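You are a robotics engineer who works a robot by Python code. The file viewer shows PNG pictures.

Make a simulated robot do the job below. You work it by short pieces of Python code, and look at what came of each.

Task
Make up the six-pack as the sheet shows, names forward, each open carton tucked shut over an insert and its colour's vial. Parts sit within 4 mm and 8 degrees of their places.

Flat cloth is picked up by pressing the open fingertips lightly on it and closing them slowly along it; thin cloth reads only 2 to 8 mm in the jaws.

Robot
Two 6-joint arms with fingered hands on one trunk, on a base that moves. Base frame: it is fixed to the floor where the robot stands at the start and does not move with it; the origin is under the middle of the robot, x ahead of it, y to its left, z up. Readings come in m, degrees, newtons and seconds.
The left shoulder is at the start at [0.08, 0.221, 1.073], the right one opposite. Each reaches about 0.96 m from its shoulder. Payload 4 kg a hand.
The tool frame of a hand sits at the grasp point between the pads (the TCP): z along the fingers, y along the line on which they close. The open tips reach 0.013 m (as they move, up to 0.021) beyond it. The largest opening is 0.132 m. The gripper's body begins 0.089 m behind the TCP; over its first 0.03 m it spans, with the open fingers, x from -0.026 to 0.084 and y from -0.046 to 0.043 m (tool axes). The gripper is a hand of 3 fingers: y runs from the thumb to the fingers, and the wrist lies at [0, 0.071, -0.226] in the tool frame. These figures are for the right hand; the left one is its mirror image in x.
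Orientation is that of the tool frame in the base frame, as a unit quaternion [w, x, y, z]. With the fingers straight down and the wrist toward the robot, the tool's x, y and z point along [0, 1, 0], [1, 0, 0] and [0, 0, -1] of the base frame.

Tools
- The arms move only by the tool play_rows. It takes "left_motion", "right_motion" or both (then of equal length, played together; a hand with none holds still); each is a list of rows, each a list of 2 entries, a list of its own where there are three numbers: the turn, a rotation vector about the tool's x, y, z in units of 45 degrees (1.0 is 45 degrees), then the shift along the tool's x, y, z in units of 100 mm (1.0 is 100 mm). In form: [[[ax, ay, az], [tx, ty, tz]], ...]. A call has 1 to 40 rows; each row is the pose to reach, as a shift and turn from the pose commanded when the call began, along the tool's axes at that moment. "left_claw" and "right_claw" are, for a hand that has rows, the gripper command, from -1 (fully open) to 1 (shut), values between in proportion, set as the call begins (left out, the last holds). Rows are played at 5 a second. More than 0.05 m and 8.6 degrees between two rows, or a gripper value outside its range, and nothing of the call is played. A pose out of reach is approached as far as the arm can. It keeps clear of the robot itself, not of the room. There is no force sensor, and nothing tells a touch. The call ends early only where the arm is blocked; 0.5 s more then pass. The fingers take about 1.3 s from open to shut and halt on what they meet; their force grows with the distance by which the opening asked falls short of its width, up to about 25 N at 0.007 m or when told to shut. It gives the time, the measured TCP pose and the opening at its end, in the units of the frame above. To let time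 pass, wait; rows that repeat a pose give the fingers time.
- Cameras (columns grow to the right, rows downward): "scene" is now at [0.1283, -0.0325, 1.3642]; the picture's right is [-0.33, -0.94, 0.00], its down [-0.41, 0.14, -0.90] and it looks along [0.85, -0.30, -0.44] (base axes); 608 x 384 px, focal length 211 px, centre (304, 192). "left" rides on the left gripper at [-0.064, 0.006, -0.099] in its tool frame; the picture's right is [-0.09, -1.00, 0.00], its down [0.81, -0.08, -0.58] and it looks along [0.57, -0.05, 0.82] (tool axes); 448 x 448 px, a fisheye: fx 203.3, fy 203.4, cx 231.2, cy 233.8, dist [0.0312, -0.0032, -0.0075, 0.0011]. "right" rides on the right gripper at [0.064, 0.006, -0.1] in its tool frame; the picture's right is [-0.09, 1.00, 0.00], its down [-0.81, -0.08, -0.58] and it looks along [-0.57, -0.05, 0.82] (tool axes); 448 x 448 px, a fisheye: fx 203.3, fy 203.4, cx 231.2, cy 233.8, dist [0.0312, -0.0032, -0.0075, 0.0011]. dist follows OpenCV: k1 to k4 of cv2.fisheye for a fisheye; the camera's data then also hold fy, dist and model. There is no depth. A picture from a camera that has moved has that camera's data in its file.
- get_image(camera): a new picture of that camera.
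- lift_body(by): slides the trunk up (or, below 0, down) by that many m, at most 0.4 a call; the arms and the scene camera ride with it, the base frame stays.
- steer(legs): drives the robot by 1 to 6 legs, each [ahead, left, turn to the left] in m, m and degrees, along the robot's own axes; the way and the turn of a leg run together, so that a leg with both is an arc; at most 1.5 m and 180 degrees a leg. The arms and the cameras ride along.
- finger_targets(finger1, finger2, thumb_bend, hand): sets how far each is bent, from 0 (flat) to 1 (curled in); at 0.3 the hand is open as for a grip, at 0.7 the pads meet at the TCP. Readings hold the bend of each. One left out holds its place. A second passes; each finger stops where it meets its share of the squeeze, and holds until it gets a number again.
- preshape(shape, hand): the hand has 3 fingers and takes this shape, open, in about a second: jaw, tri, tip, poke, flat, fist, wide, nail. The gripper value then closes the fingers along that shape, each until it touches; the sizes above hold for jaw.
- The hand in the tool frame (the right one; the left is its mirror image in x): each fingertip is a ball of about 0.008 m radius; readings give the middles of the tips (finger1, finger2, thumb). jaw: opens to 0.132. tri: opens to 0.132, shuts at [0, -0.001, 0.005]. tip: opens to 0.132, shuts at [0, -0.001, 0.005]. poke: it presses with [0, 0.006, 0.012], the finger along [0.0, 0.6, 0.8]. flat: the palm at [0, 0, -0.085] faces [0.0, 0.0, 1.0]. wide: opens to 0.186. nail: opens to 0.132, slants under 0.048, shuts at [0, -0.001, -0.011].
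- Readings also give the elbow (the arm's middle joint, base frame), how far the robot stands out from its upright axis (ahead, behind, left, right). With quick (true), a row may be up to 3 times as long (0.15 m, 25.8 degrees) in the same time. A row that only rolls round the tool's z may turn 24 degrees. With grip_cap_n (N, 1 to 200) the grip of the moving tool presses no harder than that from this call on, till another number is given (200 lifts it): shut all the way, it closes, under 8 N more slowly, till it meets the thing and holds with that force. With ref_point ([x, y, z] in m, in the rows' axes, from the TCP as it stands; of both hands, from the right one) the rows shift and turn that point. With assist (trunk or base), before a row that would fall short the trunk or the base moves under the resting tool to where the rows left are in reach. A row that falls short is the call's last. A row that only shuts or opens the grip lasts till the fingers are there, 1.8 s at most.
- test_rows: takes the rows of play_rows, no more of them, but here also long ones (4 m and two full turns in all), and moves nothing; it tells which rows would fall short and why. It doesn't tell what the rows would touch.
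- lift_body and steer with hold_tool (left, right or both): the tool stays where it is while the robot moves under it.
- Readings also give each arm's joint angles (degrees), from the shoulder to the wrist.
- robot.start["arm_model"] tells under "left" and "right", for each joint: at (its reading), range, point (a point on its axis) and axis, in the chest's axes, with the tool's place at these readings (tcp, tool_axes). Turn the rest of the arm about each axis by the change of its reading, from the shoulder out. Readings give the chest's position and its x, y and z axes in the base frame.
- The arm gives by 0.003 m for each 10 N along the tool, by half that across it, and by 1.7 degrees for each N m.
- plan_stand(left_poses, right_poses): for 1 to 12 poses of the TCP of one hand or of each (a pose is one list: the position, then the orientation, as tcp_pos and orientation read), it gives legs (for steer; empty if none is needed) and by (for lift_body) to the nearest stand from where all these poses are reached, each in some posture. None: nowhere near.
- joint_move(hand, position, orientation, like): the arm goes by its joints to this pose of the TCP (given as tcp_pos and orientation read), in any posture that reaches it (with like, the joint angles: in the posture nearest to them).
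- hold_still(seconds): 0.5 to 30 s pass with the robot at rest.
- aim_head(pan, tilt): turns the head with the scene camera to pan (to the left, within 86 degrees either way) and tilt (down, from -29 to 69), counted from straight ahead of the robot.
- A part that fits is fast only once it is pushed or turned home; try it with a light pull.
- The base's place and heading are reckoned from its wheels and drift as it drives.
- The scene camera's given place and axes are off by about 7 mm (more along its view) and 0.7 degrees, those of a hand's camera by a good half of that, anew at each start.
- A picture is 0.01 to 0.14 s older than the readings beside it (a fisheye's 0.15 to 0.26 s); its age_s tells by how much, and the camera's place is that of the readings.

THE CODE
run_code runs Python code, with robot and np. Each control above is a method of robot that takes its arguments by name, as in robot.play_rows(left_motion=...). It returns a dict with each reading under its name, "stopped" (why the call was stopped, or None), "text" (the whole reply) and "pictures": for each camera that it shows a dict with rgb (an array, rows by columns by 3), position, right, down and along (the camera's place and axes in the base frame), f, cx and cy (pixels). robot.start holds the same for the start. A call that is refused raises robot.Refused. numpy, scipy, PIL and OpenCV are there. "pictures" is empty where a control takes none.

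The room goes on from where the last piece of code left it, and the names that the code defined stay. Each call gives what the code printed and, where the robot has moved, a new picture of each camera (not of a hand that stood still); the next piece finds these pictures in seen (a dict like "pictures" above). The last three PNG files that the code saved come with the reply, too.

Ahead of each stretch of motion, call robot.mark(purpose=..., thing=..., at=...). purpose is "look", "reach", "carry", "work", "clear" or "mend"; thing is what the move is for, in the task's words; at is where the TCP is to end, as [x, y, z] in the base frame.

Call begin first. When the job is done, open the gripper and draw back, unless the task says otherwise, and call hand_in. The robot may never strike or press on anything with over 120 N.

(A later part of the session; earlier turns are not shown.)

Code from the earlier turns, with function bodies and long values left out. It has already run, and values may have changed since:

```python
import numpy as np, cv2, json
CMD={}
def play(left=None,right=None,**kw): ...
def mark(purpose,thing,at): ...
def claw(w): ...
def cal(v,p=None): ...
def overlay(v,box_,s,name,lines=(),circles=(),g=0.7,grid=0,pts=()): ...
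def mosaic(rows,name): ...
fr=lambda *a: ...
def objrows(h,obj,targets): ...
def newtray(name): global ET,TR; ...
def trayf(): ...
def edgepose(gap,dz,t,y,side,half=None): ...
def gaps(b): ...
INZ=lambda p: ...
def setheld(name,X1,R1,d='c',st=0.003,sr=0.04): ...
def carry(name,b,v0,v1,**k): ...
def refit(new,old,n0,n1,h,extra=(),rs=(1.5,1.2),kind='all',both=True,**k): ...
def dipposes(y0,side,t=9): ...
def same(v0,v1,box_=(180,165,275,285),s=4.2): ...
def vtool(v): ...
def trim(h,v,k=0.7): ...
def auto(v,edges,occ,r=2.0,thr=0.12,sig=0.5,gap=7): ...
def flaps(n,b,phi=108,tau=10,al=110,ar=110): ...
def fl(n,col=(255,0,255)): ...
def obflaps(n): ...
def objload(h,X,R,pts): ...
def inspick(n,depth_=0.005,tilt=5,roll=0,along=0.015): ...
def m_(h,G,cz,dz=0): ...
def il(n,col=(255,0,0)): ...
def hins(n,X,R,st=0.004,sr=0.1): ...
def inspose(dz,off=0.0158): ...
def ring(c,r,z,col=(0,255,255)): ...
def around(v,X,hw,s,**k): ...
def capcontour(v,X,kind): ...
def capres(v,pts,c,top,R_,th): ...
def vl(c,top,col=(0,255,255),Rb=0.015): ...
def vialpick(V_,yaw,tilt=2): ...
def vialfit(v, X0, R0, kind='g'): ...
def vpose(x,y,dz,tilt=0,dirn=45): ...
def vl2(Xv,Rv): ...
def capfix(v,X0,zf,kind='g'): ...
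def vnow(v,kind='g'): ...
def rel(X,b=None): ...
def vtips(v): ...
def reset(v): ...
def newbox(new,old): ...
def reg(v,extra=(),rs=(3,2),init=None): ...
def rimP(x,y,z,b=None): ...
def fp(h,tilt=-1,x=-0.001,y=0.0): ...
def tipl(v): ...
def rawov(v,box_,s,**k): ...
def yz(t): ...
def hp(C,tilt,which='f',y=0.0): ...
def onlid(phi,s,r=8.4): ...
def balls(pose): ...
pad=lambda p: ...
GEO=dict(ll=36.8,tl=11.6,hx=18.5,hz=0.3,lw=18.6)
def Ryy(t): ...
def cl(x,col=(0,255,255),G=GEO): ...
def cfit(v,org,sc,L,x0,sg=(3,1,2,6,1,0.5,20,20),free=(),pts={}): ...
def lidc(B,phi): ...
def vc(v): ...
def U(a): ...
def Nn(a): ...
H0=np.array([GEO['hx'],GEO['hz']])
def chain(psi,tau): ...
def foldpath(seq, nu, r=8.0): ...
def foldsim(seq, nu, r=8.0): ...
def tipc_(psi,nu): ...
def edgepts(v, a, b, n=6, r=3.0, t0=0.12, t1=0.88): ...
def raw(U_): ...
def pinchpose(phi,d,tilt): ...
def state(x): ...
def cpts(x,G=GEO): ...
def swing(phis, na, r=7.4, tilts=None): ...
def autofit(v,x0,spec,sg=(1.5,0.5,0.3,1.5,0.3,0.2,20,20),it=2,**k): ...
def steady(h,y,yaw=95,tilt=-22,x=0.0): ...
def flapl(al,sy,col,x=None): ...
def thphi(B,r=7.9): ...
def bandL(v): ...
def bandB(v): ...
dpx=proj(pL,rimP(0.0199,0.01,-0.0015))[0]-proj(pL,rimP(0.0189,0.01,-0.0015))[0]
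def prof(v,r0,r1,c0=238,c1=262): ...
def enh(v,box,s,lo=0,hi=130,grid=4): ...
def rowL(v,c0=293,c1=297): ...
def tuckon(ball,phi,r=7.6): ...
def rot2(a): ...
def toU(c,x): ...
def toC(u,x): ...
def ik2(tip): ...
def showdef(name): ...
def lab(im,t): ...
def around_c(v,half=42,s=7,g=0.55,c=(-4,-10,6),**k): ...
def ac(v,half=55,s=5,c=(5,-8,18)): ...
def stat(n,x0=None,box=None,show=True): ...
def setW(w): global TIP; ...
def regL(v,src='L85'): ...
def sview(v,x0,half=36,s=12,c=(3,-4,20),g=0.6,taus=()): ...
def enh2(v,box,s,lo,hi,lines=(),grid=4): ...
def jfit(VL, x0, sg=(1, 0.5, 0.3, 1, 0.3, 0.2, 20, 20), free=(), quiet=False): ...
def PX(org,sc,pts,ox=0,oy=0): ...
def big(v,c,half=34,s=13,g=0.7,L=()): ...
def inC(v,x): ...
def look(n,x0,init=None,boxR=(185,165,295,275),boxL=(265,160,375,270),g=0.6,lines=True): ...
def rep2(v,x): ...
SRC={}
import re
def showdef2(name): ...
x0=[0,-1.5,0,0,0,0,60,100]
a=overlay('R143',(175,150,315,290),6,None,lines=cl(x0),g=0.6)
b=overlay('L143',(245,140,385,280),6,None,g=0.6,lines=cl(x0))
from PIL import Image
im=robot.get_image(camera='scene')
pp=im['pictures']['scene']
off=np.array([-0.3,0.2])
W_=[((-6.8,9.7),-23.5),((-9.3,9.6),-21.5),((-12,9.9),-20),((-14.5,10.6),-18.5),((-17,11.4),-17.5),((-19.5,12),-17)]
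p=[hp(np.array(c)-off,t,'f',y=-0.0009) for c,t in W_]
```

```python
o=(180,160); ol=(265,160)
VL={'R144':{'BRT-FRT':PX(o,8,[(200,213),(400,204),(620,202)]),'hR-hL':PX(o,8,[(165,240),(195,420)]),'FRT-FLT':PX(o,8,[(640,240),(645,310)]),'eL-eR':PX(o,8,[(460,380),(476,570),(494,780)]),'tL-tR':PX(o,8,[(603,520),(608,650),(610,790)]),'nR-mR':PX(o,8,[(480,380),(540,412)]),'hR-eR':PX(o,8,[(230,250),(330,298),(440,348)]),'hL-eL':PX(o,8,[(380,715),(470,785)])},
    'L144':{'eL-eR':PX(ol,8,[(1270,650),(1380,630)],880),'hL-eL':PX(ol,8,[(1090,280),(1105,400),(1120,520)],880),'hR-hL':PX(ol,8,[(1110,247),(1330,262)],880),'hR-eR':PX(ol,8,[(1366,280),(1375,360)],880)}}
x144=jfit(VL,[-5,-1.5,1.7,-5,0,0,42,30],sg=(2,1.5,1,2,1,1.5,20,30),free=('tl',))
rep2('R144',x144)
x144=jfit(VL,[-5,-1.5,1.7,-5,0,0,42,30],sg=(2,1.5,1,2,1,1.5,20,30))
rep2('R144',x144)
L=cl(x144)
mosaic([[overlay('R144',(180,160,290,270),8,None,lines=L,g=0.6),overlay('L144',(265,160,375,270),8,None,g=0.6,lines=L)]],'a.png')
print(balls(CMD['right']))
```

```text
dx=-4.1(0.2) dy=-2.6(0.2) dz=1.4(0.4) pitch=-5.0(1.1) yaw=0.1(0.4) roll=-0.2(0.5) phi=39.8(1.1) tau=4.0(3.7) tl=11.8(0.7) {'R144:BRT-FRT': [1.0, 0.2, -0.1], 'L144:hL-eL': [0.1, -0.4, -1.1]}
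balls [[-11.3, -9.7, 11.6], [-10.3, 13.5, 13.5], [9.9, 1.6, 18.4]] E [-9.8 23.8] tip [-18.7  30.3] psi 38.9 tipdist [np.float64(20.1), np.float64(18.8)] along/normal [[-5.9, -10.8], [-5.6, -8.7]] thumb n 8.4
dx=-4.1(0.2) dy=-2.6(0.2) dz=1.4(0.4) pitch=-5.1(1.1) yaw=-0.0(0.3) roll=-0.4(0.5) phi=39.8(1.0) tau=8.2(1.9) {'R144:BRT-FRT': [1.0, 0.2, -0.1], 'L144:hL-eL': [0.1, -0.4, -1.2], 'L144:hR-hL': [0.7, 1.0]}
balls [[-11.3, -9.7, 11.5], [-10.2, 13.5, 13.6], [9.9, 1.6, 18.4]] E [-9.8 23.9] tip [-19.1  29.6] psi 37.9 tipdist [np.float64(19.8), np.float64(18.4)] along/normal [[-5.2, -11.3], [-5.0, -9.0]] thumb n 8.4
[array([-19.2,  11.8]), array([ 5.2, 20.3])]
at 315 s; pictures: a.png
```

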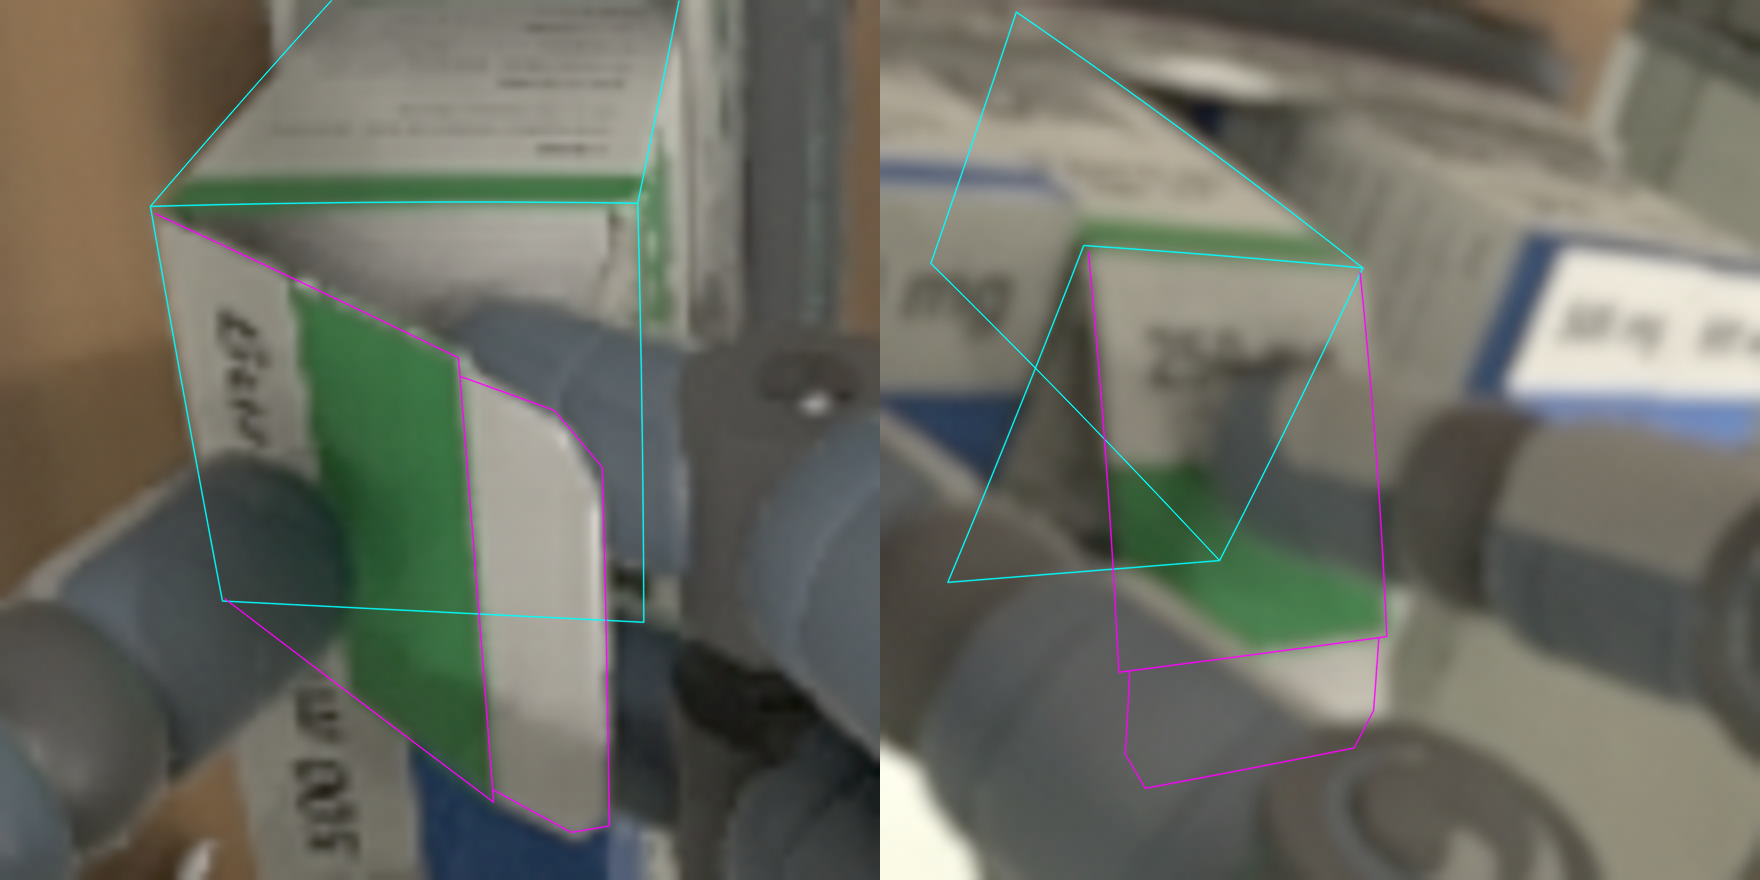

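```python
for n in list(range(86,97))+list(range(113,122)):
    v='R%d'%n
    try:
        P,T=vtool(v); tz=T[:,2]
        print(v,[rel(t)[[0,2]].tolist() for t in vtips(v)],'tilt %.1f'%np.degrees(np.arctan2(-tz[0],-tz[2])),'dx',round((bandL('L%d'%n)-bandL('L85'))/dpx[1],2))
    except Exception as e: print(v,e)
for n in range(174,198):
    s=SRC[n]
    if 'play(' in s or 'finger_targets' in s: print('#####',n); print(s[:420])
showdef2('around_c')
mosaic([[around_c('R%d'%n,40,7,c=(-8,-5,12)) for n in r_] for r_ in((88,89,90),(91,92,93))],'a.png')
```

```text
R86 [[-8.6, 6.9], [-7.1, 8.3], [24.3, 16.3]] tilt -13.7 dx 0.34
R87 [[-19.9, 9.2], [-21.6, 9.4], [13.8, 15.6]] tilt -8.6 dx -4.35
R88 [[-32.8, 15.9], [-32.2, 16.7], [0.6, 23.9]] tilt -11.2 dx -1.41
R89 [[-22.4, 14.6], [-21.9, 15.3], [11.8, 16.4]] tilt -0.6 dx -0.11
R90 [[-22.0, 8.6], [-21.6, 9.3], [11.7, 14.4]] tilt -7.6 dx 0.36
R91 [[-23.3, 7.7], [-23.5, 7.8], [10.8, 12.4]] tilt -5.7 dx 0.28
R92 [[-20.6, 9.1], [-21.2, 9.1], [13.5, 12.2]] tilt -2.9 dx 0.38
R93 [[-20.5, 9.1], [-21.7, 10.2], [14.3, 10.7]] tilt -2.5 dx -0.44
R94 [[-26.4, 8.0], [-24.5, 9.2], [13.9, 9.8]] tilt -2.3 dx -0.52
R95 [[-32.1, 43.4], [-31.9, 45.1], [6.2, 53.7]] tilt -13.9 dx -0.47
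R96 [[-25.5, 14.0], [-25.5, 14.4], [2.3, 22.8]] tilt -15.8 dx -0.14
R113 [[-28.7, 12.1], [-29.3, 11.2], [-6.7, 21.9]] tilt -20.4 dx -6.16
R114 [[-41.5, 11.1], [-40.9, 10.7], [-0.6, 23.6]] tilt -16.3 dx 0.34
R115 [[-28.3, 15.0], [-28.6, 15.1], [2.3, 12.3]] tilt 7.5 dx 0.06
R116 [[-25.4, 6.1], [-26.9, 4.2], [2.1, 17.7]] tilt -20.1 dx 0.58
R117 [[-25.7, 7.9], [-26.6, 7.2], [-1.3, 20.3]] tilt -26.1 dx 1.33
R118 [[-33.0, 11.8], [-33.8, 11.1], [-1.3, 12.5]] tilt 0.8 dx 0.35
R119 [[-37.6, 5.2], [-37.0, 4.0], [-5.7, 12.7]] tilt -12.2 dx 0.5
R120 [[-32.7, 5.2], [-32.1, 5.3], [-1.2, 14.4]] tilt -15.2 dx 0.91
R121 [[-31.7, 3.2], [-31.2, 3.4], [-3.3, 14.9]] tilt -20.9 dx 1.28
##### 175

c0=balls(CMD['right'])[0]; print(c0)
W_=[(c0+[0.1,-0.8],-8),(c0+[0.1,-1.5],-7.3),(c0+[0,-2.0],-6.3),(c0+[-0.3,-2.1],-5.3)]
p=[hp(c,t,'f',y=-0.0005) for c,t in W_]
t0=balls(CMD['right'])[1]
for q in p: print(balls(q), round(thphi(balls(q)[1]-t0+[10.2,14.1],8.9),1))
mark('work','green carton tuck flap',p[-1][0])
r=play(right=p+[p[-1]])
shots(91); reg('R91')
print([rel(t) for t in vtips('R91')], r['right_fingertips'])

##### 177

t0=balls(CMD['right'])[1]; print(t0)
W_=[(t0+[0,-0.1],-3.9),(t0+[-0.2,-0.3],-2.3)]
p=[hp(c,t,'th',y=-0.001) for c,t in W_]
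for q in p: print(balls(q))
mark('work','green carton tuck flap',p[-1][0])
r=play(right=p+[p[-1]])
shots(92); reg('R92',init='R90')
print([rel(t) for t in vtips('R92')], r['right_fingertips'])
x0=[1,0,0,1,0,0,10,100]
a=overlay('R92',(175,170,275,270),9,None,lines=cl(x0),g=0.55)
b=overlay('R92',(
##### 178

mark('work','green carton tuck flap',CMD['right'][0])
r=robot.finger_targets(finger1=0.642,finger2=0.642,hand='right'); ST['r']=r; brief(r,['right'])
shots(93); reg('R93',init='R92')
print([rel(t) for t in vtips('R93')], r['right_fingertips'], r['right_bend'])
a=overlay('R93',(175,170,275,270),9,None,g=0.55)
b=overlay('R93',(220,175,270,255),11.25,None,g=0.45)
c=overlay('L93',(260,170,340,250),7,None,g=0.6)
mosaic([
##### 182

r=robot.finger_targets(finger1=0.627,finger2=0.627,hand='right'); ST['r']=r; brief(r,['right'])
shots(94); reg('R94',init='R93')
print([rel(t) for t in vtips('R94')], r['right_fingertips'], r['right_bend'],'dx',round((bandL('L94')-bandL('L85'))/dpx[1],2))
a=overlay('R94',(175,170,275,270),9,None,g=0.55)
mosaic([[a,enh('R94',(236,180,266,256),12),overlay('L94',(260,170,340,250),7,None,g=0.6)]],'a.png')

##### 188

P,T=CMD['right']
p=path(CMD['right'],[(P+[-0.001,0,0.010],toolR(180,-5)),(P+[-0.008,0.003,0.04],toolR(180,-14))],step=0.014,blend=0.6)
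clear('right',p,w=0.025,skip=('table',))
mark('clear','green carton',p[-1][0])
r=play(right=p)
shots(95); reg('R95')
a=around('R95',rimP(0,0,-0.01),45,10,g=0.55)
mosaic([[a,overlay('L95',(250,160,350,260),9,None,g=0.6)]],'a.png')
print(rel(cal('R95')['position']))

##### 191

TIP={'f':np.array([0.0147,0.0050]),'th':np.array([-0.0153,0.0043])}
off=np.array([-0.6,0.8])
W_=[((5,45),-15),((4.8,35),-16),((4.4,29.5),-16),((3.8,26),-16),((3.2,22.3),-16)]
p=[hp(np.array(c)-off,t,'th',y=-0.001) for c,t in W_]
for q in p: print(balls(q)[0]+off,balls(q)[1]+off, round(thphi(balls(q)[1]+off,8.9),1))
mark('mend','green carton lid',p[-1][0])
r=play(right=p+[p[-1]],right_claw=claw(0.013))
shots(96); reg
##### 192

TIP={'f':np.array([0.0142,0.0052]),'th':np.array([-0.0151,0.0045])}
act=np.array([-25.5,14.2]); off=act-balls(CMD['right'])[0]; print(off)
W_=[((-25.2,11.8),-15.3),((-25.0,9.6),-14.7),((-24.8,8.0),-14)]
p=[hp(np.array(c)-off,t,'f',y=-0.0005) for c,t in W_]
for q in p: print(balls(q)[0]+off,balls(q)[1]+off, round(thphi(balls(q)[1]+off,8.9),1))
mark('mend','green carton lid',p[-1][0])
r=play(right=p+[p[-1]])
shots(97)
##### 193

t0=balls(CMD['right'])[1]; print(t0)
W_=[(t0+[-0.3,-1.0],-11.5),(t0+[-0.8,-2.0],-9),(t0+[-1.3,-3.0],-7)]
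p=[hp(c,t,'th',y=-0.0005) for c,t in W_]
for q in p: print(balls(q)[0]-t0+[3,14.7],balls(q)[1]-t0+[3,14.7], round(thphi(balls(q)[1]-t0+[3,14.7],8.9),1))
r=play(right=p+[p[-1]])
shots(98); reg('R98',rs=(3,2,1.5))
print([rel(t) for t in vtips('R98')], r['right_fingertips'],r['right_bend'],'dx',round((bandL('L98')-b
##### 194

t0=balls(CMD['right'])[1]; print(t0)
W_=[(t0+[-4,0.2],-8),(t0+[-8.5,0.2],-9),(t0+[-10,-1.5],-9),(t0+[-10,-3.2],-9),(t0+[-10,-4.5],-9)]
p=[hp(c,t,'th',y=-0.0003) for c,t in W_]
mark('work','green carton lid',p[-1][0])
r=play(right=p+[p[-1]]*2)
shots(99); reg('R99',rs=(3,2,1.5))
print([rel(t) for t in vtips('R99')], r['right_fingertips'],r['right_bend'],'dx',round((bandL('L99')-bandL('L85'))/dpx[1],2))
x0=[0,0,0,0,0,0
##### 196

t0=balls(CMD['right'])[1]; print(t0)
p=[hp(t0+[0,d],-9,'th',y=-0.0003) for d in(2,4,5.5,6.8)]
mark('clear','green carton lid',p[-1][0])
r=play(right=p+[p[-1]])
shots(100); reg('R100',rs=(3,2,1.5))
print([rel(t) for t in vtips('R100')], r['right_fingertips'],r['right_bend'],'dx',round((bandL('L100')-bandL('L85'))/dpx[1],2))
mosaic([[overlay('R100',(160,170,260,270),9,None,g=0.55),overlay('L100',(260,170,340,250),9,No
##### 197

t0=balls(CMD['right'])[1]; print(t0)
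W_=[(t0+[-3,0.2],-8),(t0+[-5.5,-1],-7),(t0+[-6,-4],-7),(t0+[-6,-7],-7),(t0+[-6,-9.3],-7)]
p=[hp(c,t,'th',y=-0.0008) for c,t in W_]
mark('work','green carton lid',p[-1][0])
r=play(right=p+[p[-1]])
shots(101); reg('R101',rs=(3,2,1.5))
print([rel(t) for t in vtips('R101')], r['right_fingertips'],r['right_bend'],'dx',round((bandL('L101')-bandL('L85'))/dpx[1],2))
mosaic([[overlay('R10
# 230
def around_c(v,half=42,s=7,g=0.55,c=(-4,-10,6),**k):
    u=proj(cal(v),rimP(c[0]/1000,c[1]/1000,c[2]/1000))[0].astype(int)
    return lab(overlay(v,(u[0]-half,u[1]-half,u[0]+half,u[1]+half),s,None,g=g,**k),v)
at 315 s; pictures: a.png
```

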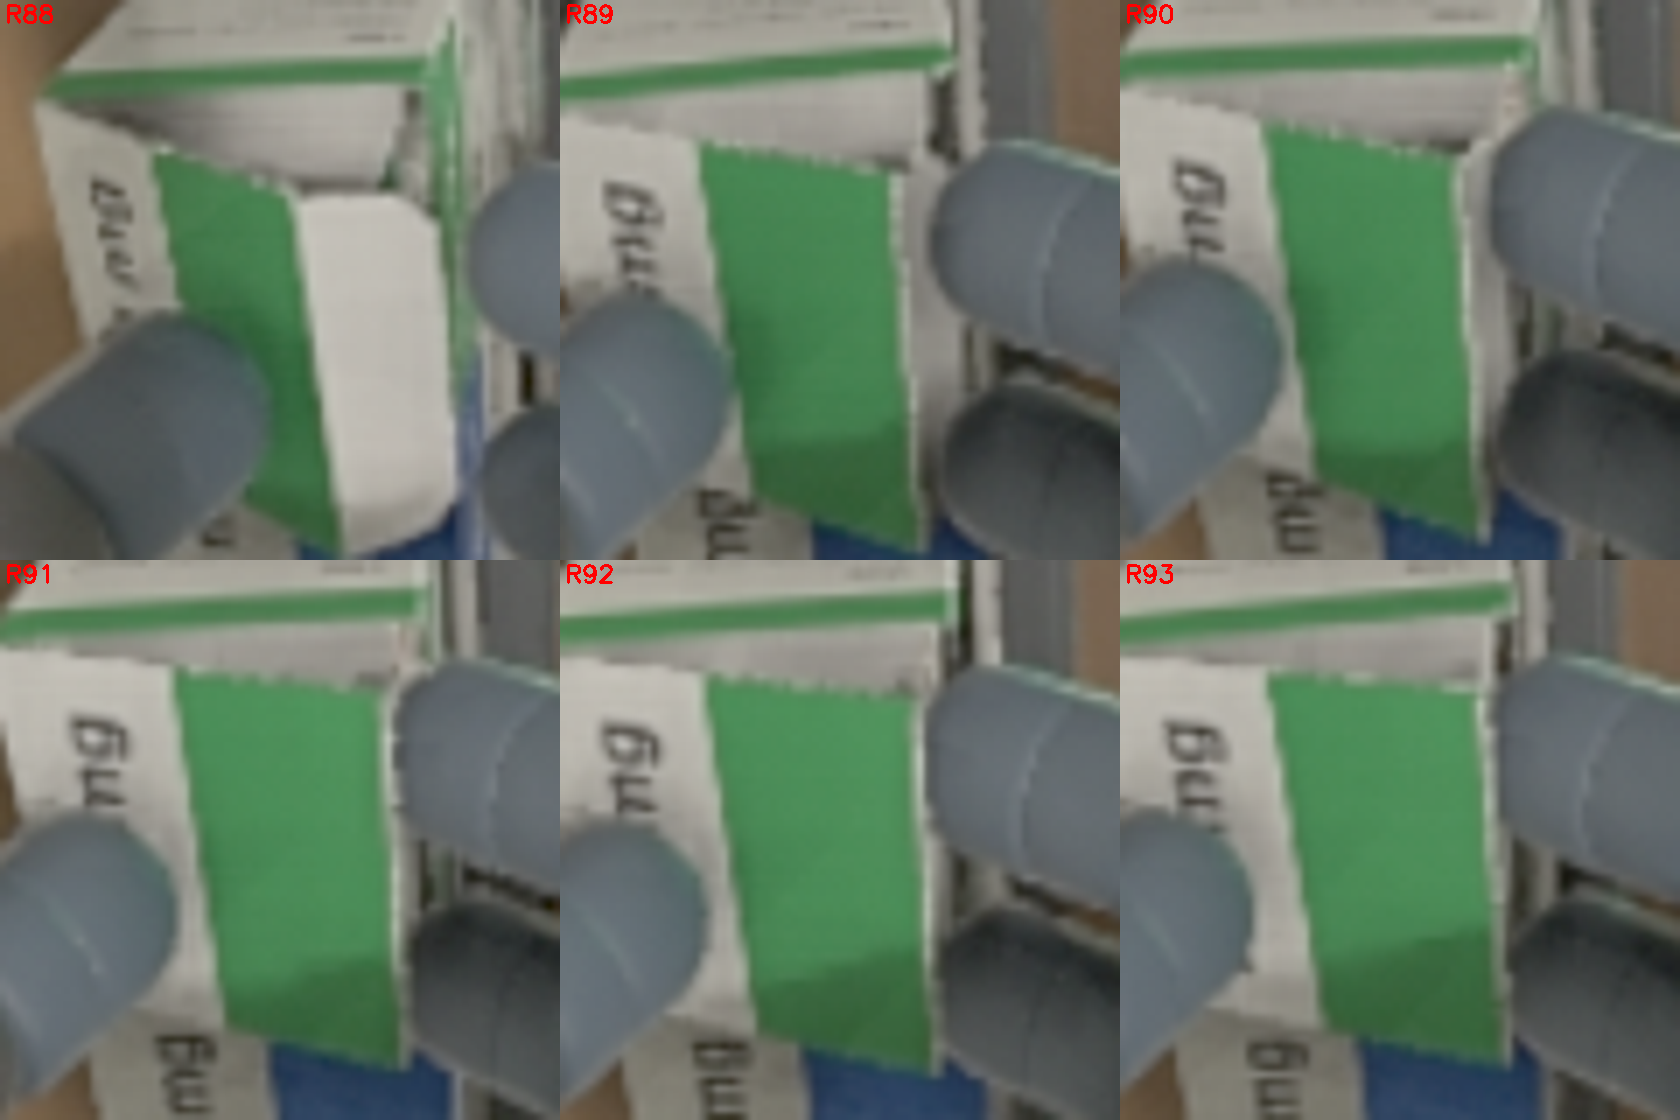

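```python
TIP={'f':np.array([0.0172,0.0052]),'th':np.array([-0.0174,0.0041])}
print(balls(CMD['right']))
W_=[((-25,13),-17),((-29.5,14.5),-17),((-34,17),-16.5),((-36.5,23),-16),((-35,29),-16),((-32.5,32),-16)]
p=[hp(np.array(c),t,'f',y=-0.0012) for c,t in W_]
mark('mend','green carton tuck flap',p[-1][0])
r=play(right=p,right_claw=claw(0.018),grip_cap_n=200)
look(145,[0,-1.5,0,0,0,0,39,28],'R144',boxR=(170,150,280,260))
```

```text
[array([-23.8,  10.4]), array([ 9. , 21.6])]
t 317.1 stopped None chest [0.2781, -0.0043, 1.4715]
  right [ 0.3894 -0.0995  0.9371] err mm [-2.  -0.4  0.6] deg 0.4 w 0.0182 q [-34.4, -25.5, 0.0, 124.9, -34.9, -54.3, -136.6]
R145 t0=-1.5(0.2) r0=0.2(0.1) t1=0.9(0.3) r1=0.3(0.1) t2=1.8(0.2) r2=0.2(0.1)
[[-33.7, -13.2, 30.8], [-33.8, 10.9, 31.2], [0.9, -0.9, 42.0]] [[0.0123, 0.0176, 0.0054], [-0.0118, 0.0177, 0.005], [-0.0002, -0.0186, 0.0039]] [0.65, 0.65, 0.65] dx 0.37
at 317 s; pictures: scene, right, a.png
```

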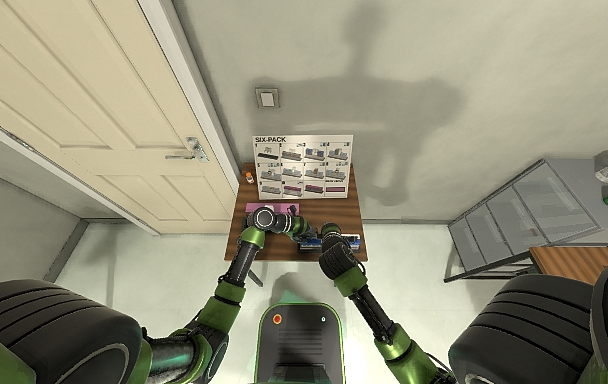

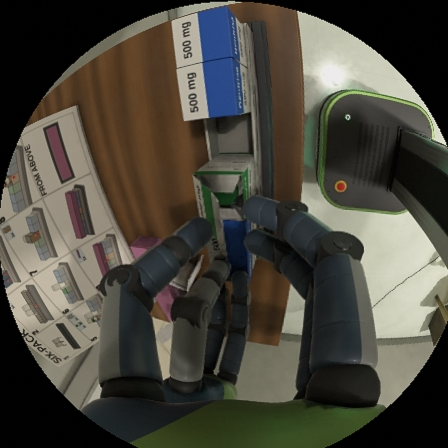

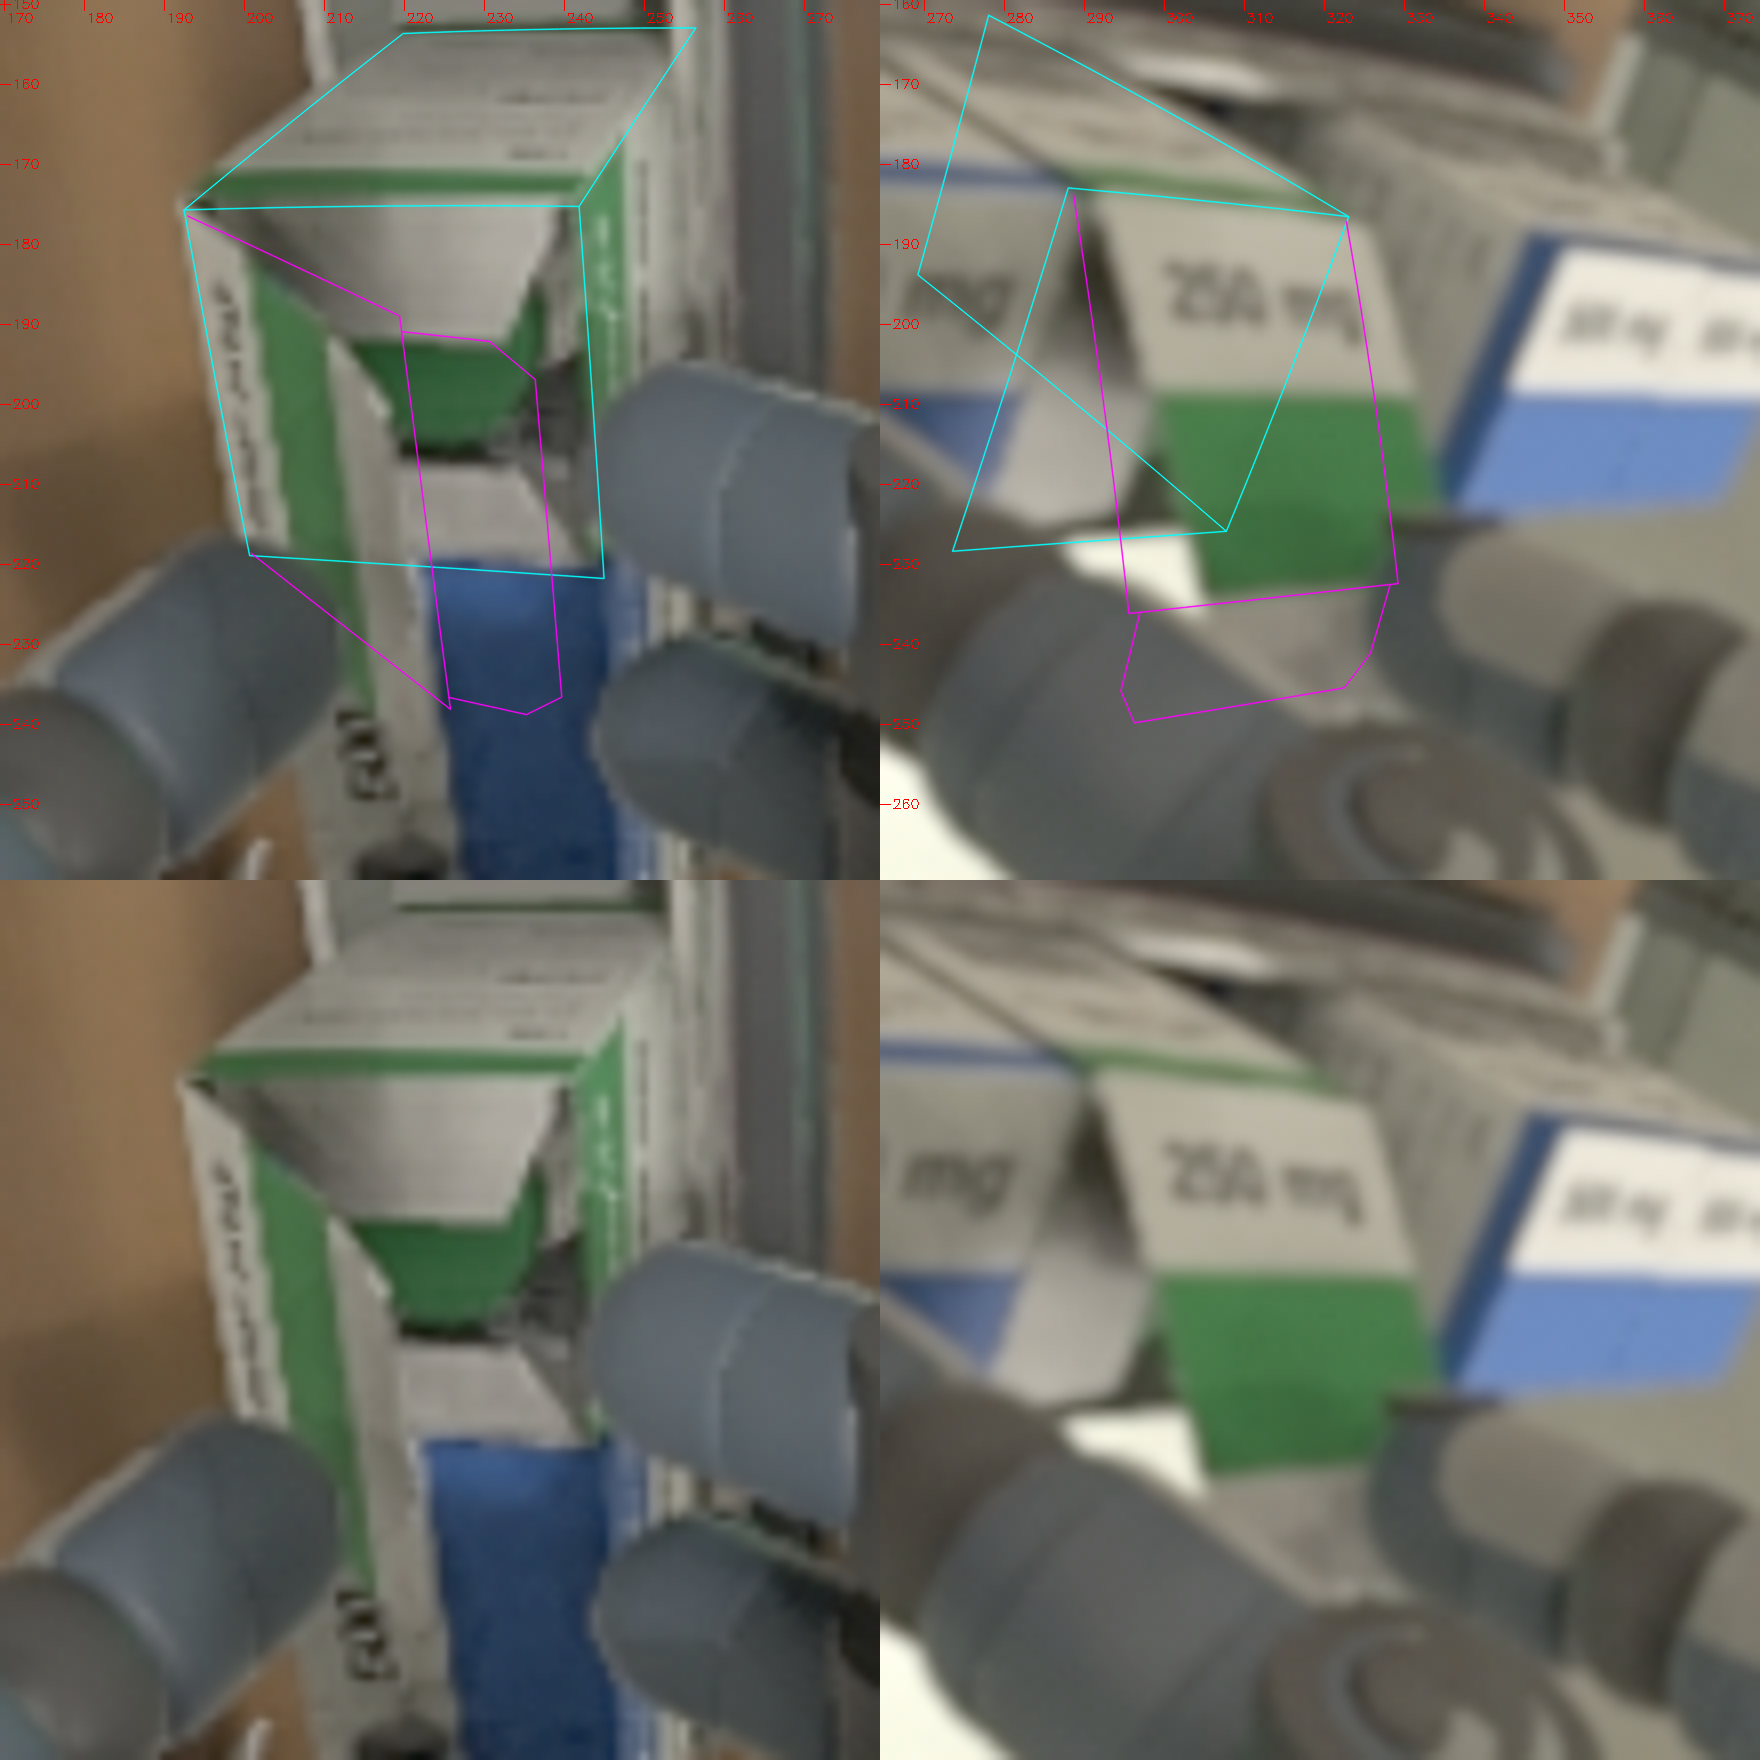

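```python
o=(170,150); ol=(265,160)
VL={'R145':{'BRT-FRT':PX(o,8,[(230,194),(400,194),(560,195)]),'hR-hL':PX(o,8,[(188,260),(210,400),(228,510)]),'FRT-FLT':PX(o,8,[(581,230),(586,330)]),'eL-eR':PX(o,8,[(330,360),(348,520),(374,700)]),'tL-tR':PX(o,8,[(397,470),(410,600),(420,700)]),'nR-mR':PX(o,8,[(350,350),(380,398)]),'hR-eR':PX(o,8,[(215,230),(270,280),(320,322)])},
    'L145':{'eL-eR':PX(ol,8,[(1220,597),(1290,590),(1360,584)],880),'hL-eL':PX(ol,8,[(1110,230),(1155,400),(1197,570)],880),'hR-hL':PX(ol,8,[(1130,195),(1330,218)],880),'hR-eR':PX(ol,8,[(1378,260),(1412,390),(1438,480)],880)}}
x145=jfit(VL,[0,-1.5,0,0,0,0,54,10],sg=(2,1.5,1,2,1,1.5,20,30),free=('tl',))
GEO['tl']=11.8
x145=jfit(VL,[0,-1.5,0,0,0,0,54,10],sg=(2,1.5,1,2,1,1.5,20,30))
rep2('R145',x145)
L=cl(x145)
for al,col in((30,(255,255,0)),(45,(0,255,0))): L+=flapl(al,-1,col,x145)+flapl(al,1,col,x145)
mosaic([[overlay('R145',(170,150,280,260),8,None,lines=L,g=0.6),overlay('L145',(265,160,375,270),8,None,g=0.6,lines=L)]],'a.png')
print(balls(CMD['right']))
```

```text
dx=0.6(0.2) dy=-3.0(0.2) dz=0.5(0.4) pitch=-1.5(1.3) yaw=-1.3(0.4) roll=0.5(0.5) phi=49.5(1.2) tau=-0.9(2.0) tl=11.8(0.9) {'R145:nR-mR': [-1.1, 0.7]}
dx=0.6(0.2) dy=-3.0(0.2) dz=0.5(0.4) pitch=-1.5(1.3) yaw=-1.3(0.4) roll=0.5(0.5) phi=49.5(1.2) tau=-1.0(1.3) {'R145:nR-mR': [-1.1, 0.7]}
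balls [[-33.1, -10.9, 31.3], [-33.8, 13.2, 31.5], [1.4, 2.4, 41.4]] E [-5.4 28.3] tip [-12.9  37.4] psi 49.7 tipdist [np.float64(21.1), np.float64(21.7)] along/normal [[20.0, -19.5], [20.6, -19.9]] thumb n 13.7
[array([-32.5,  32. ]), array([ 0.4, 42.6])]
at 317 s; pictures: a.png
```

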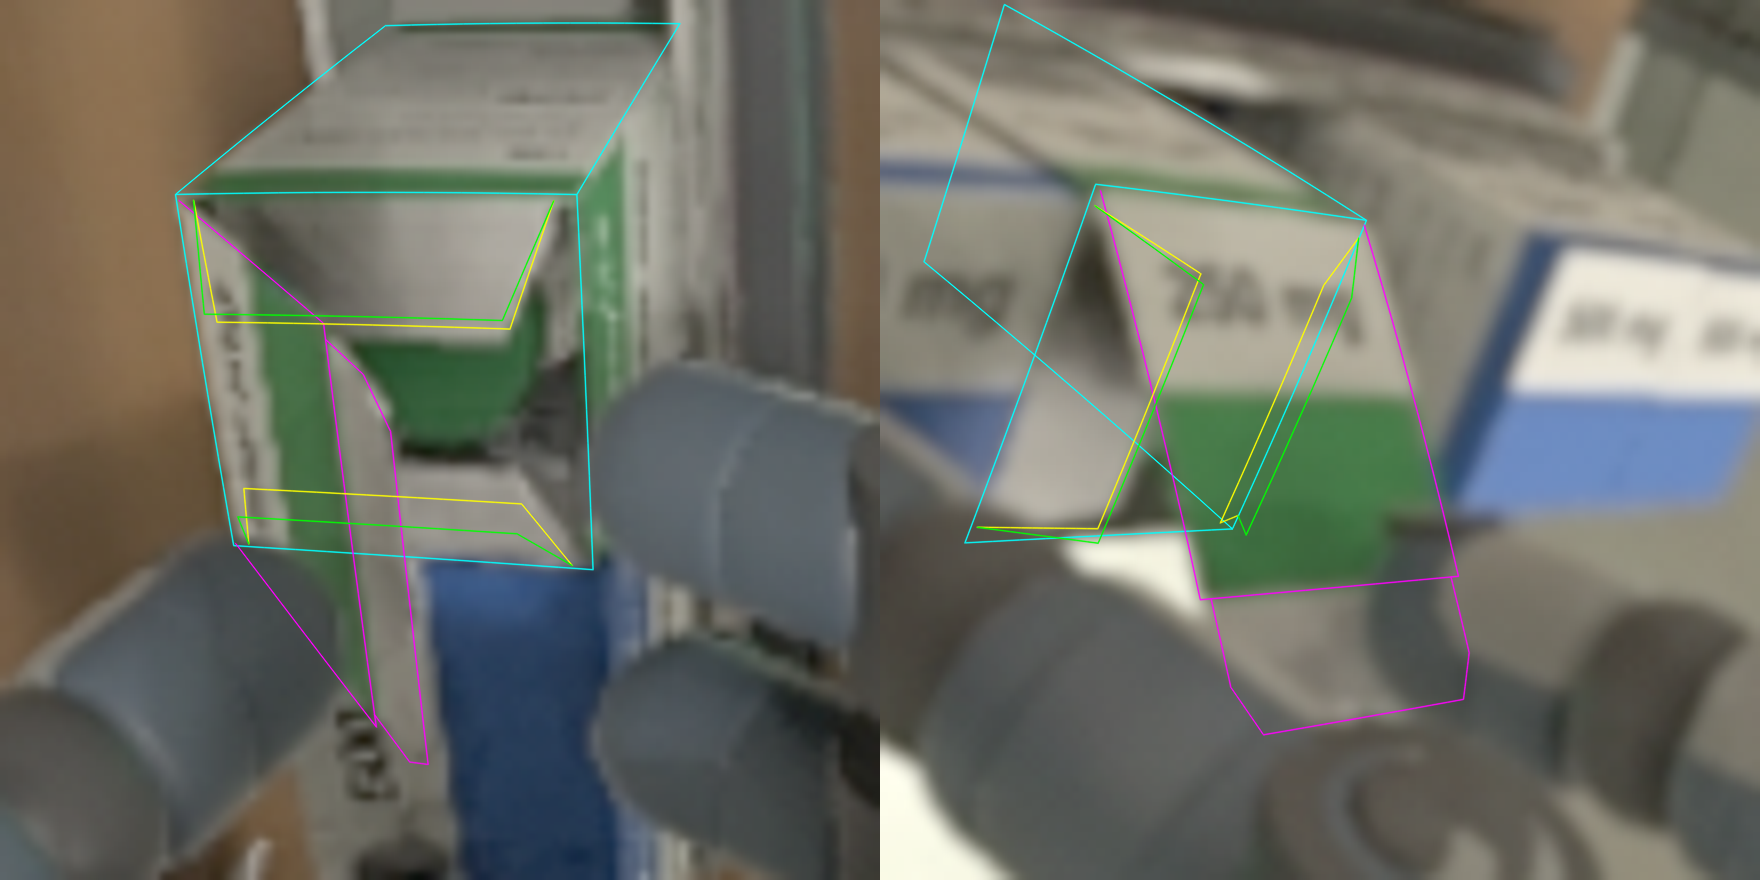

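```python
mosaic([[around_c('R%d'%n,45,6.5,c=(-2,-10,0),g=0.6) for n in r_] for r_ in((99,100,101),(140,141,142))],'a.png')
mosaic([[lab(overlay('L%d'%n,(262,170,342,240),7,None,g=0.6),'L%d'%n) for n in r_] for r_ in((99,100,101),(140,141,142))],'b.png')
for n in (99,100,101,102,103,104,140,141,142):
    v='R%d'%n; P,T=vtool(v); tz=T[:,2]
    print(v,[rel(t)[[0,2]].tolist() for t in vtips(v)],'tilt %.1f'%np.degrees(np.arctan2(-tz[0],-tz[2])),'dx',round((bandL('L%d'%n)-bandL('L85'))/dpx[1],2))
```

```text
R99 [[-35.1, 4.7], [-35.1, 5.1], [-6.5, 10.3]] tilt -9.2 dx -0.37
R100 [[-36.4, 7.0], [-36.3, 7.4], [-7.4, 12.6]] tilt -8.7 dx -0.19
R101 [[-41.2, 4.9], [-41.1, 5.3], [-13.5, 10.9]] tilt -7.2 dx -0.39
R102 [[-41.8, 8.6], [-41.7, 9.0], [-12.1, 13.7]] tilt -6.7 dx 0.06
R103 [[-41.2, 13.1], [-41.2, 13.5], [-11.6, 18.3]] tilt -6.8 dx 0.03
R104 [[-30.6, 9.9], [-30.5, 9.9], [3.8, 26.1]] tilt -24.0 dx 0.09
R140 [[-32.5, 16.3], [-31.5, 16.7], [-4.6, 18.6]] tilt -1.0 dx -0.49
R141 [[-36.5, 6.4], [-35.5, 6.9], [-9.2, 10.0]] tilt -4.3 dx -0.35
R142 [[-37.0, 9.7], [-36.1, 10.2], [-9.1, 14.5]] tilt -6.7 dx 0.07
at 317 s; pictures: a.png, b.png
```

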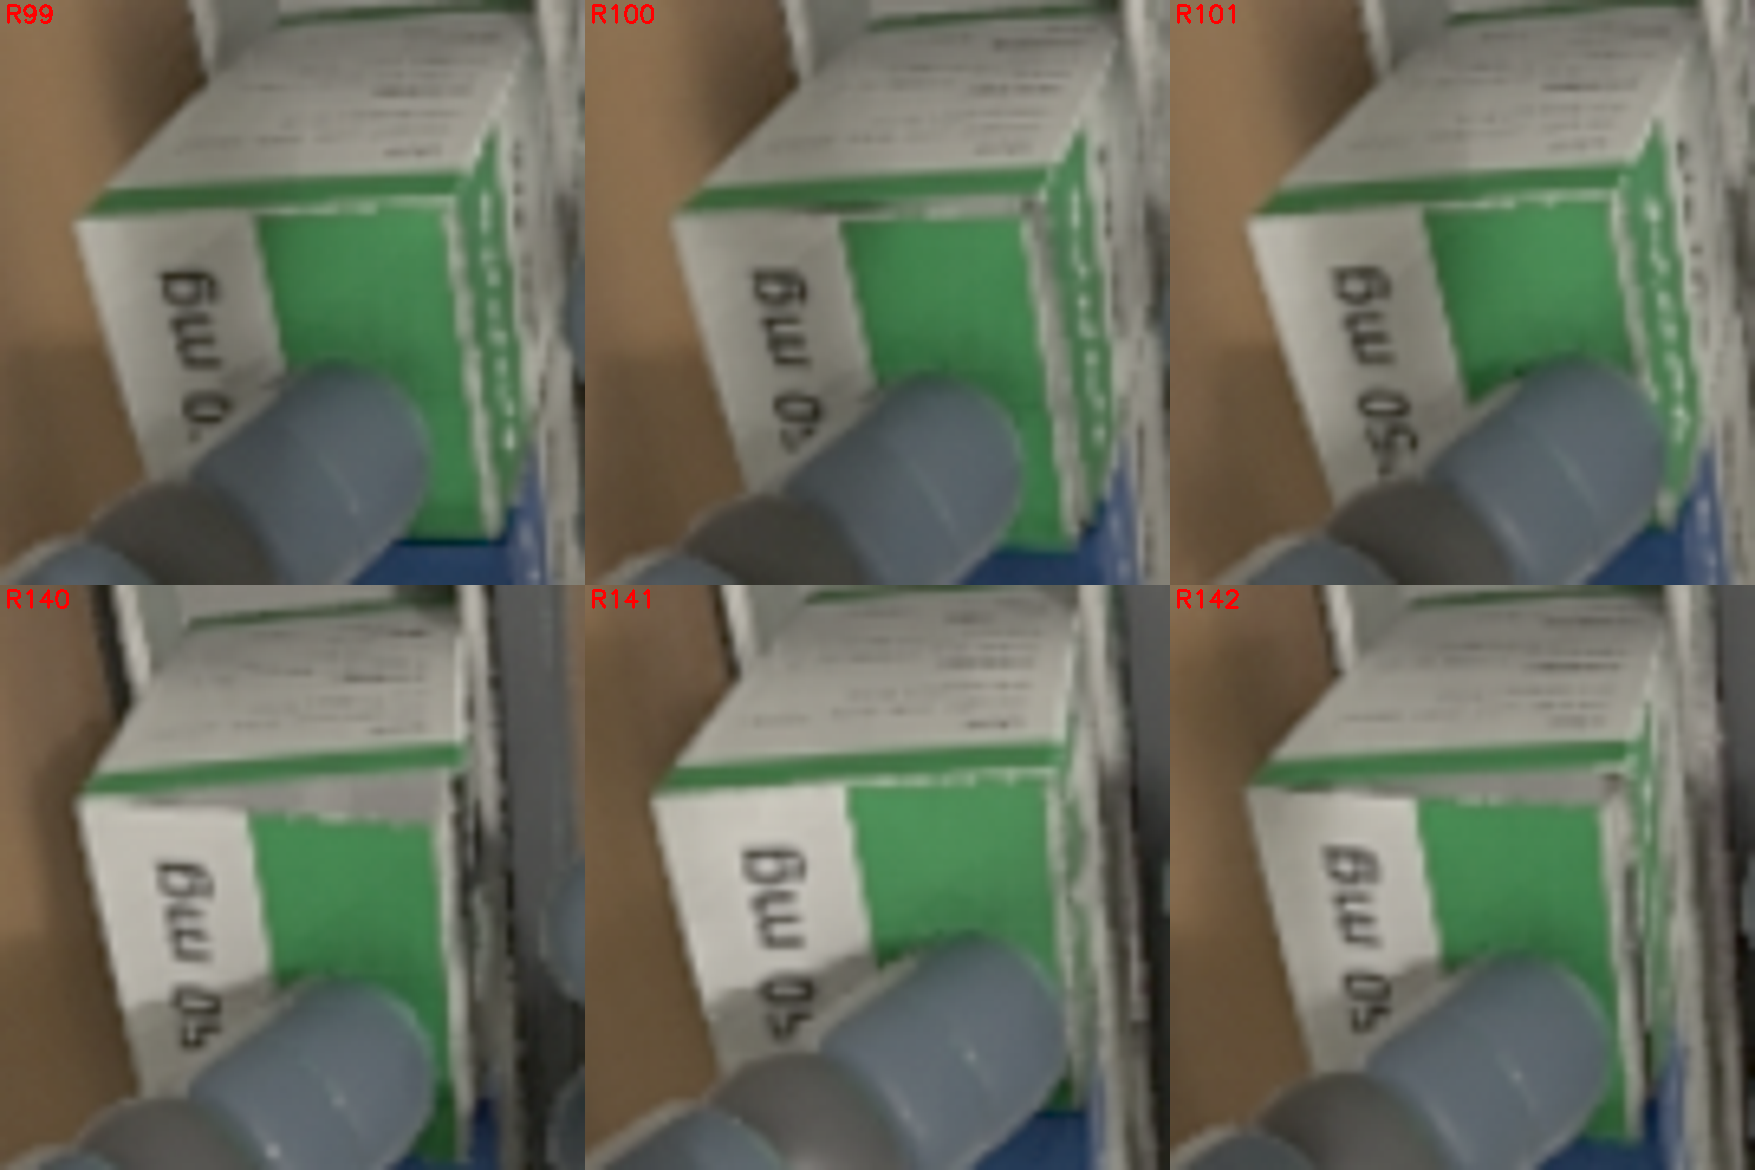

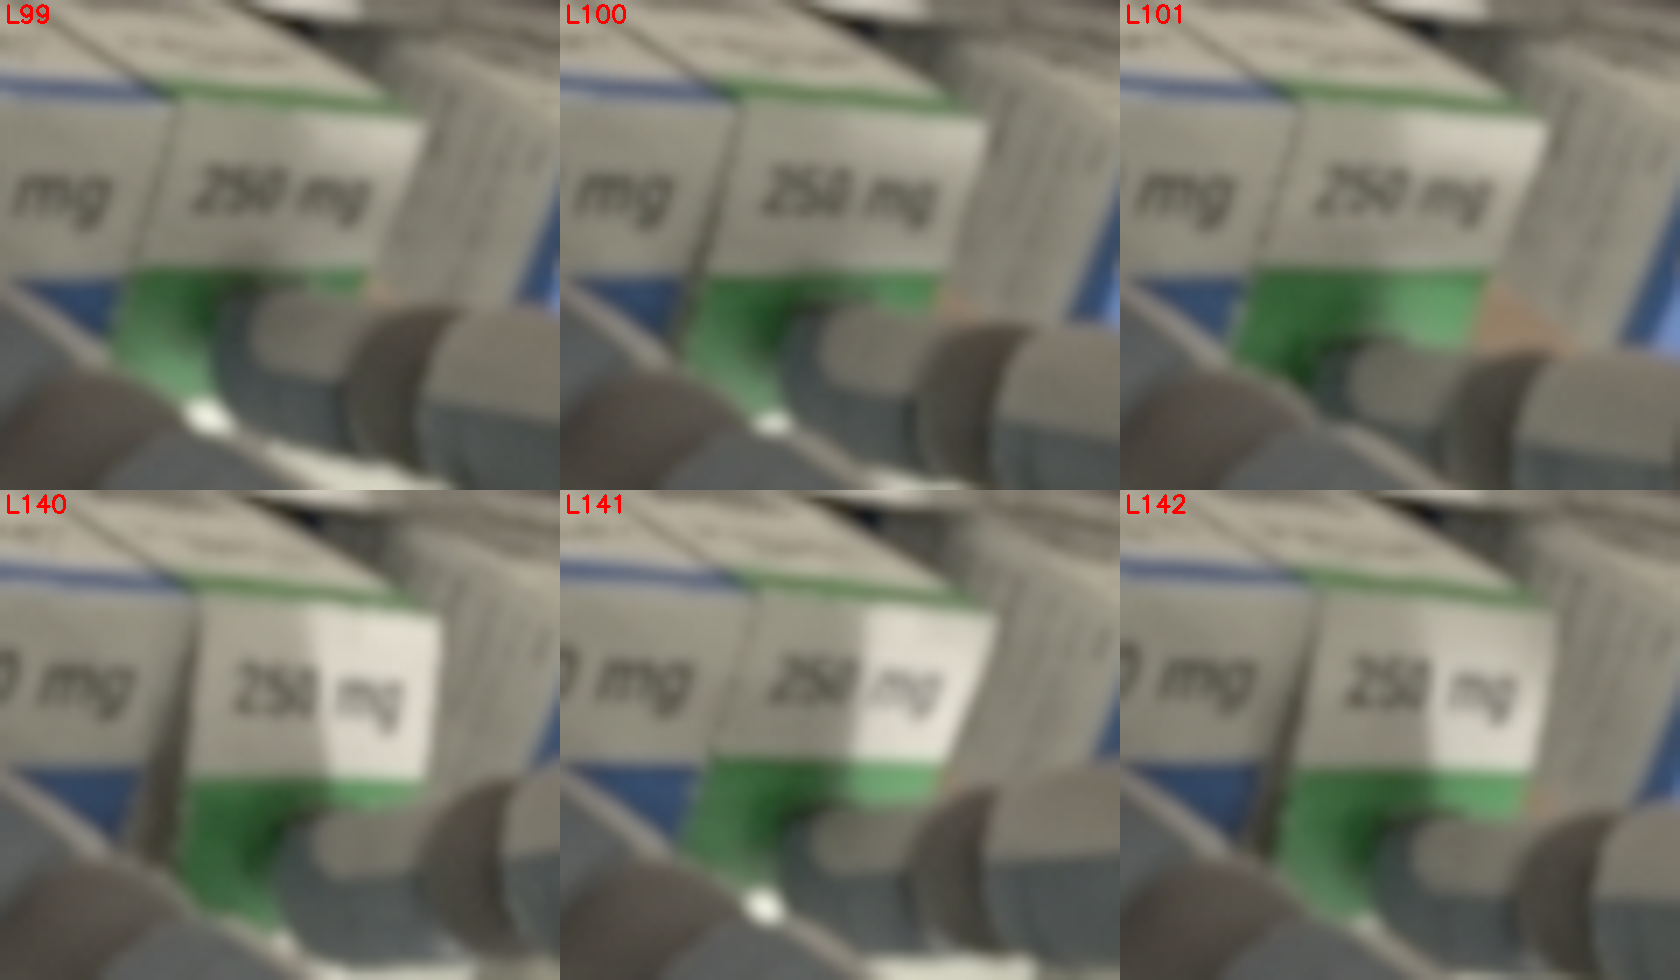

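```python
mosaic([[around_c('R%d'%n,48,6,c=(18,-5,32),g=0.6) for n in r_] for r_ in((71,72,73),(125,126,127))],'a.png')
mosaic([[lab(overlay('L%d'%n,(285,150,385,250),6,None,g=0.6),'L%d'%n) for n in r_] for r_ in((123,124,125),(126,127,128))],'b.png')
mosaic([[around_c('R%d'%n,48,6,c=(-5,-5,15),g=0.6) for n in r_] for r_ in((111,112,113),(114,143,144))],'c.png')
for n in (69,70,71,72,73,124,125,126,127):
    v='R%d'%n; P,T=vtool(v); tz=T[:,2]
    print(v,[rel(t)[[0,2]].tolist() for t in vtips(v)],'tilt %.1f'%np.degrees(np.arctan2(-tz[0],-tz[2])),rel(cal(v)['position']))
print(rel(cal('L125')['position']))
```

```text
R69 [[33.8, 31.0], [33.2, 32.4], [49.2, 37.5]] tilt -14.5 [  8.  -65.8 130.3]
R70 [[-40.3, 56.2], [-39.9, 58.3], [37.8, 59.1]] tilt -0.5 [-10.4 -65.8 159.3]
R71 [[-47.1, 37.2], [-46.7, 39.4], [32.9, 39.8]] tilt 0.3 [-16.  -65.7 139.9]
R72 [[-46.4, 21.5], [-46.4, 23.7], [32.6, 37.8]] tilt -10.0 [-34.1 -65.4 127.9]
R73 [[-37.3, 26.2], [-37.5, 28.3], [34.7, 51.5]] tilt -16.4 [-36.7 -65.7 133.8]
R124 [[34.8, 32.4], [34.5, 32.5], [49.0, 37.1]] tilt -15.1 [  7.2 -65.6 129.9]
R125 [[-41.2, 58.7], [-38.7, 58.9], [36.4, 61.4]] tilt -0.8 [-11.6 -67.2 159.9]
R126 [[-55.6, 44.1], [-53.1, 44.4], [24.7, 45.3]] tilt 0.3 [-24.1 -66.4 144.7]
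R127 [[-57.0, 45.6], [-54.5, 45.8], [18.5, 45.1]] tilt 0.6 [-25.  -66.9 145.9]
[ 56.  111.7 104.8]
at 317 s; pictures: a.png, b.png, c.png
```

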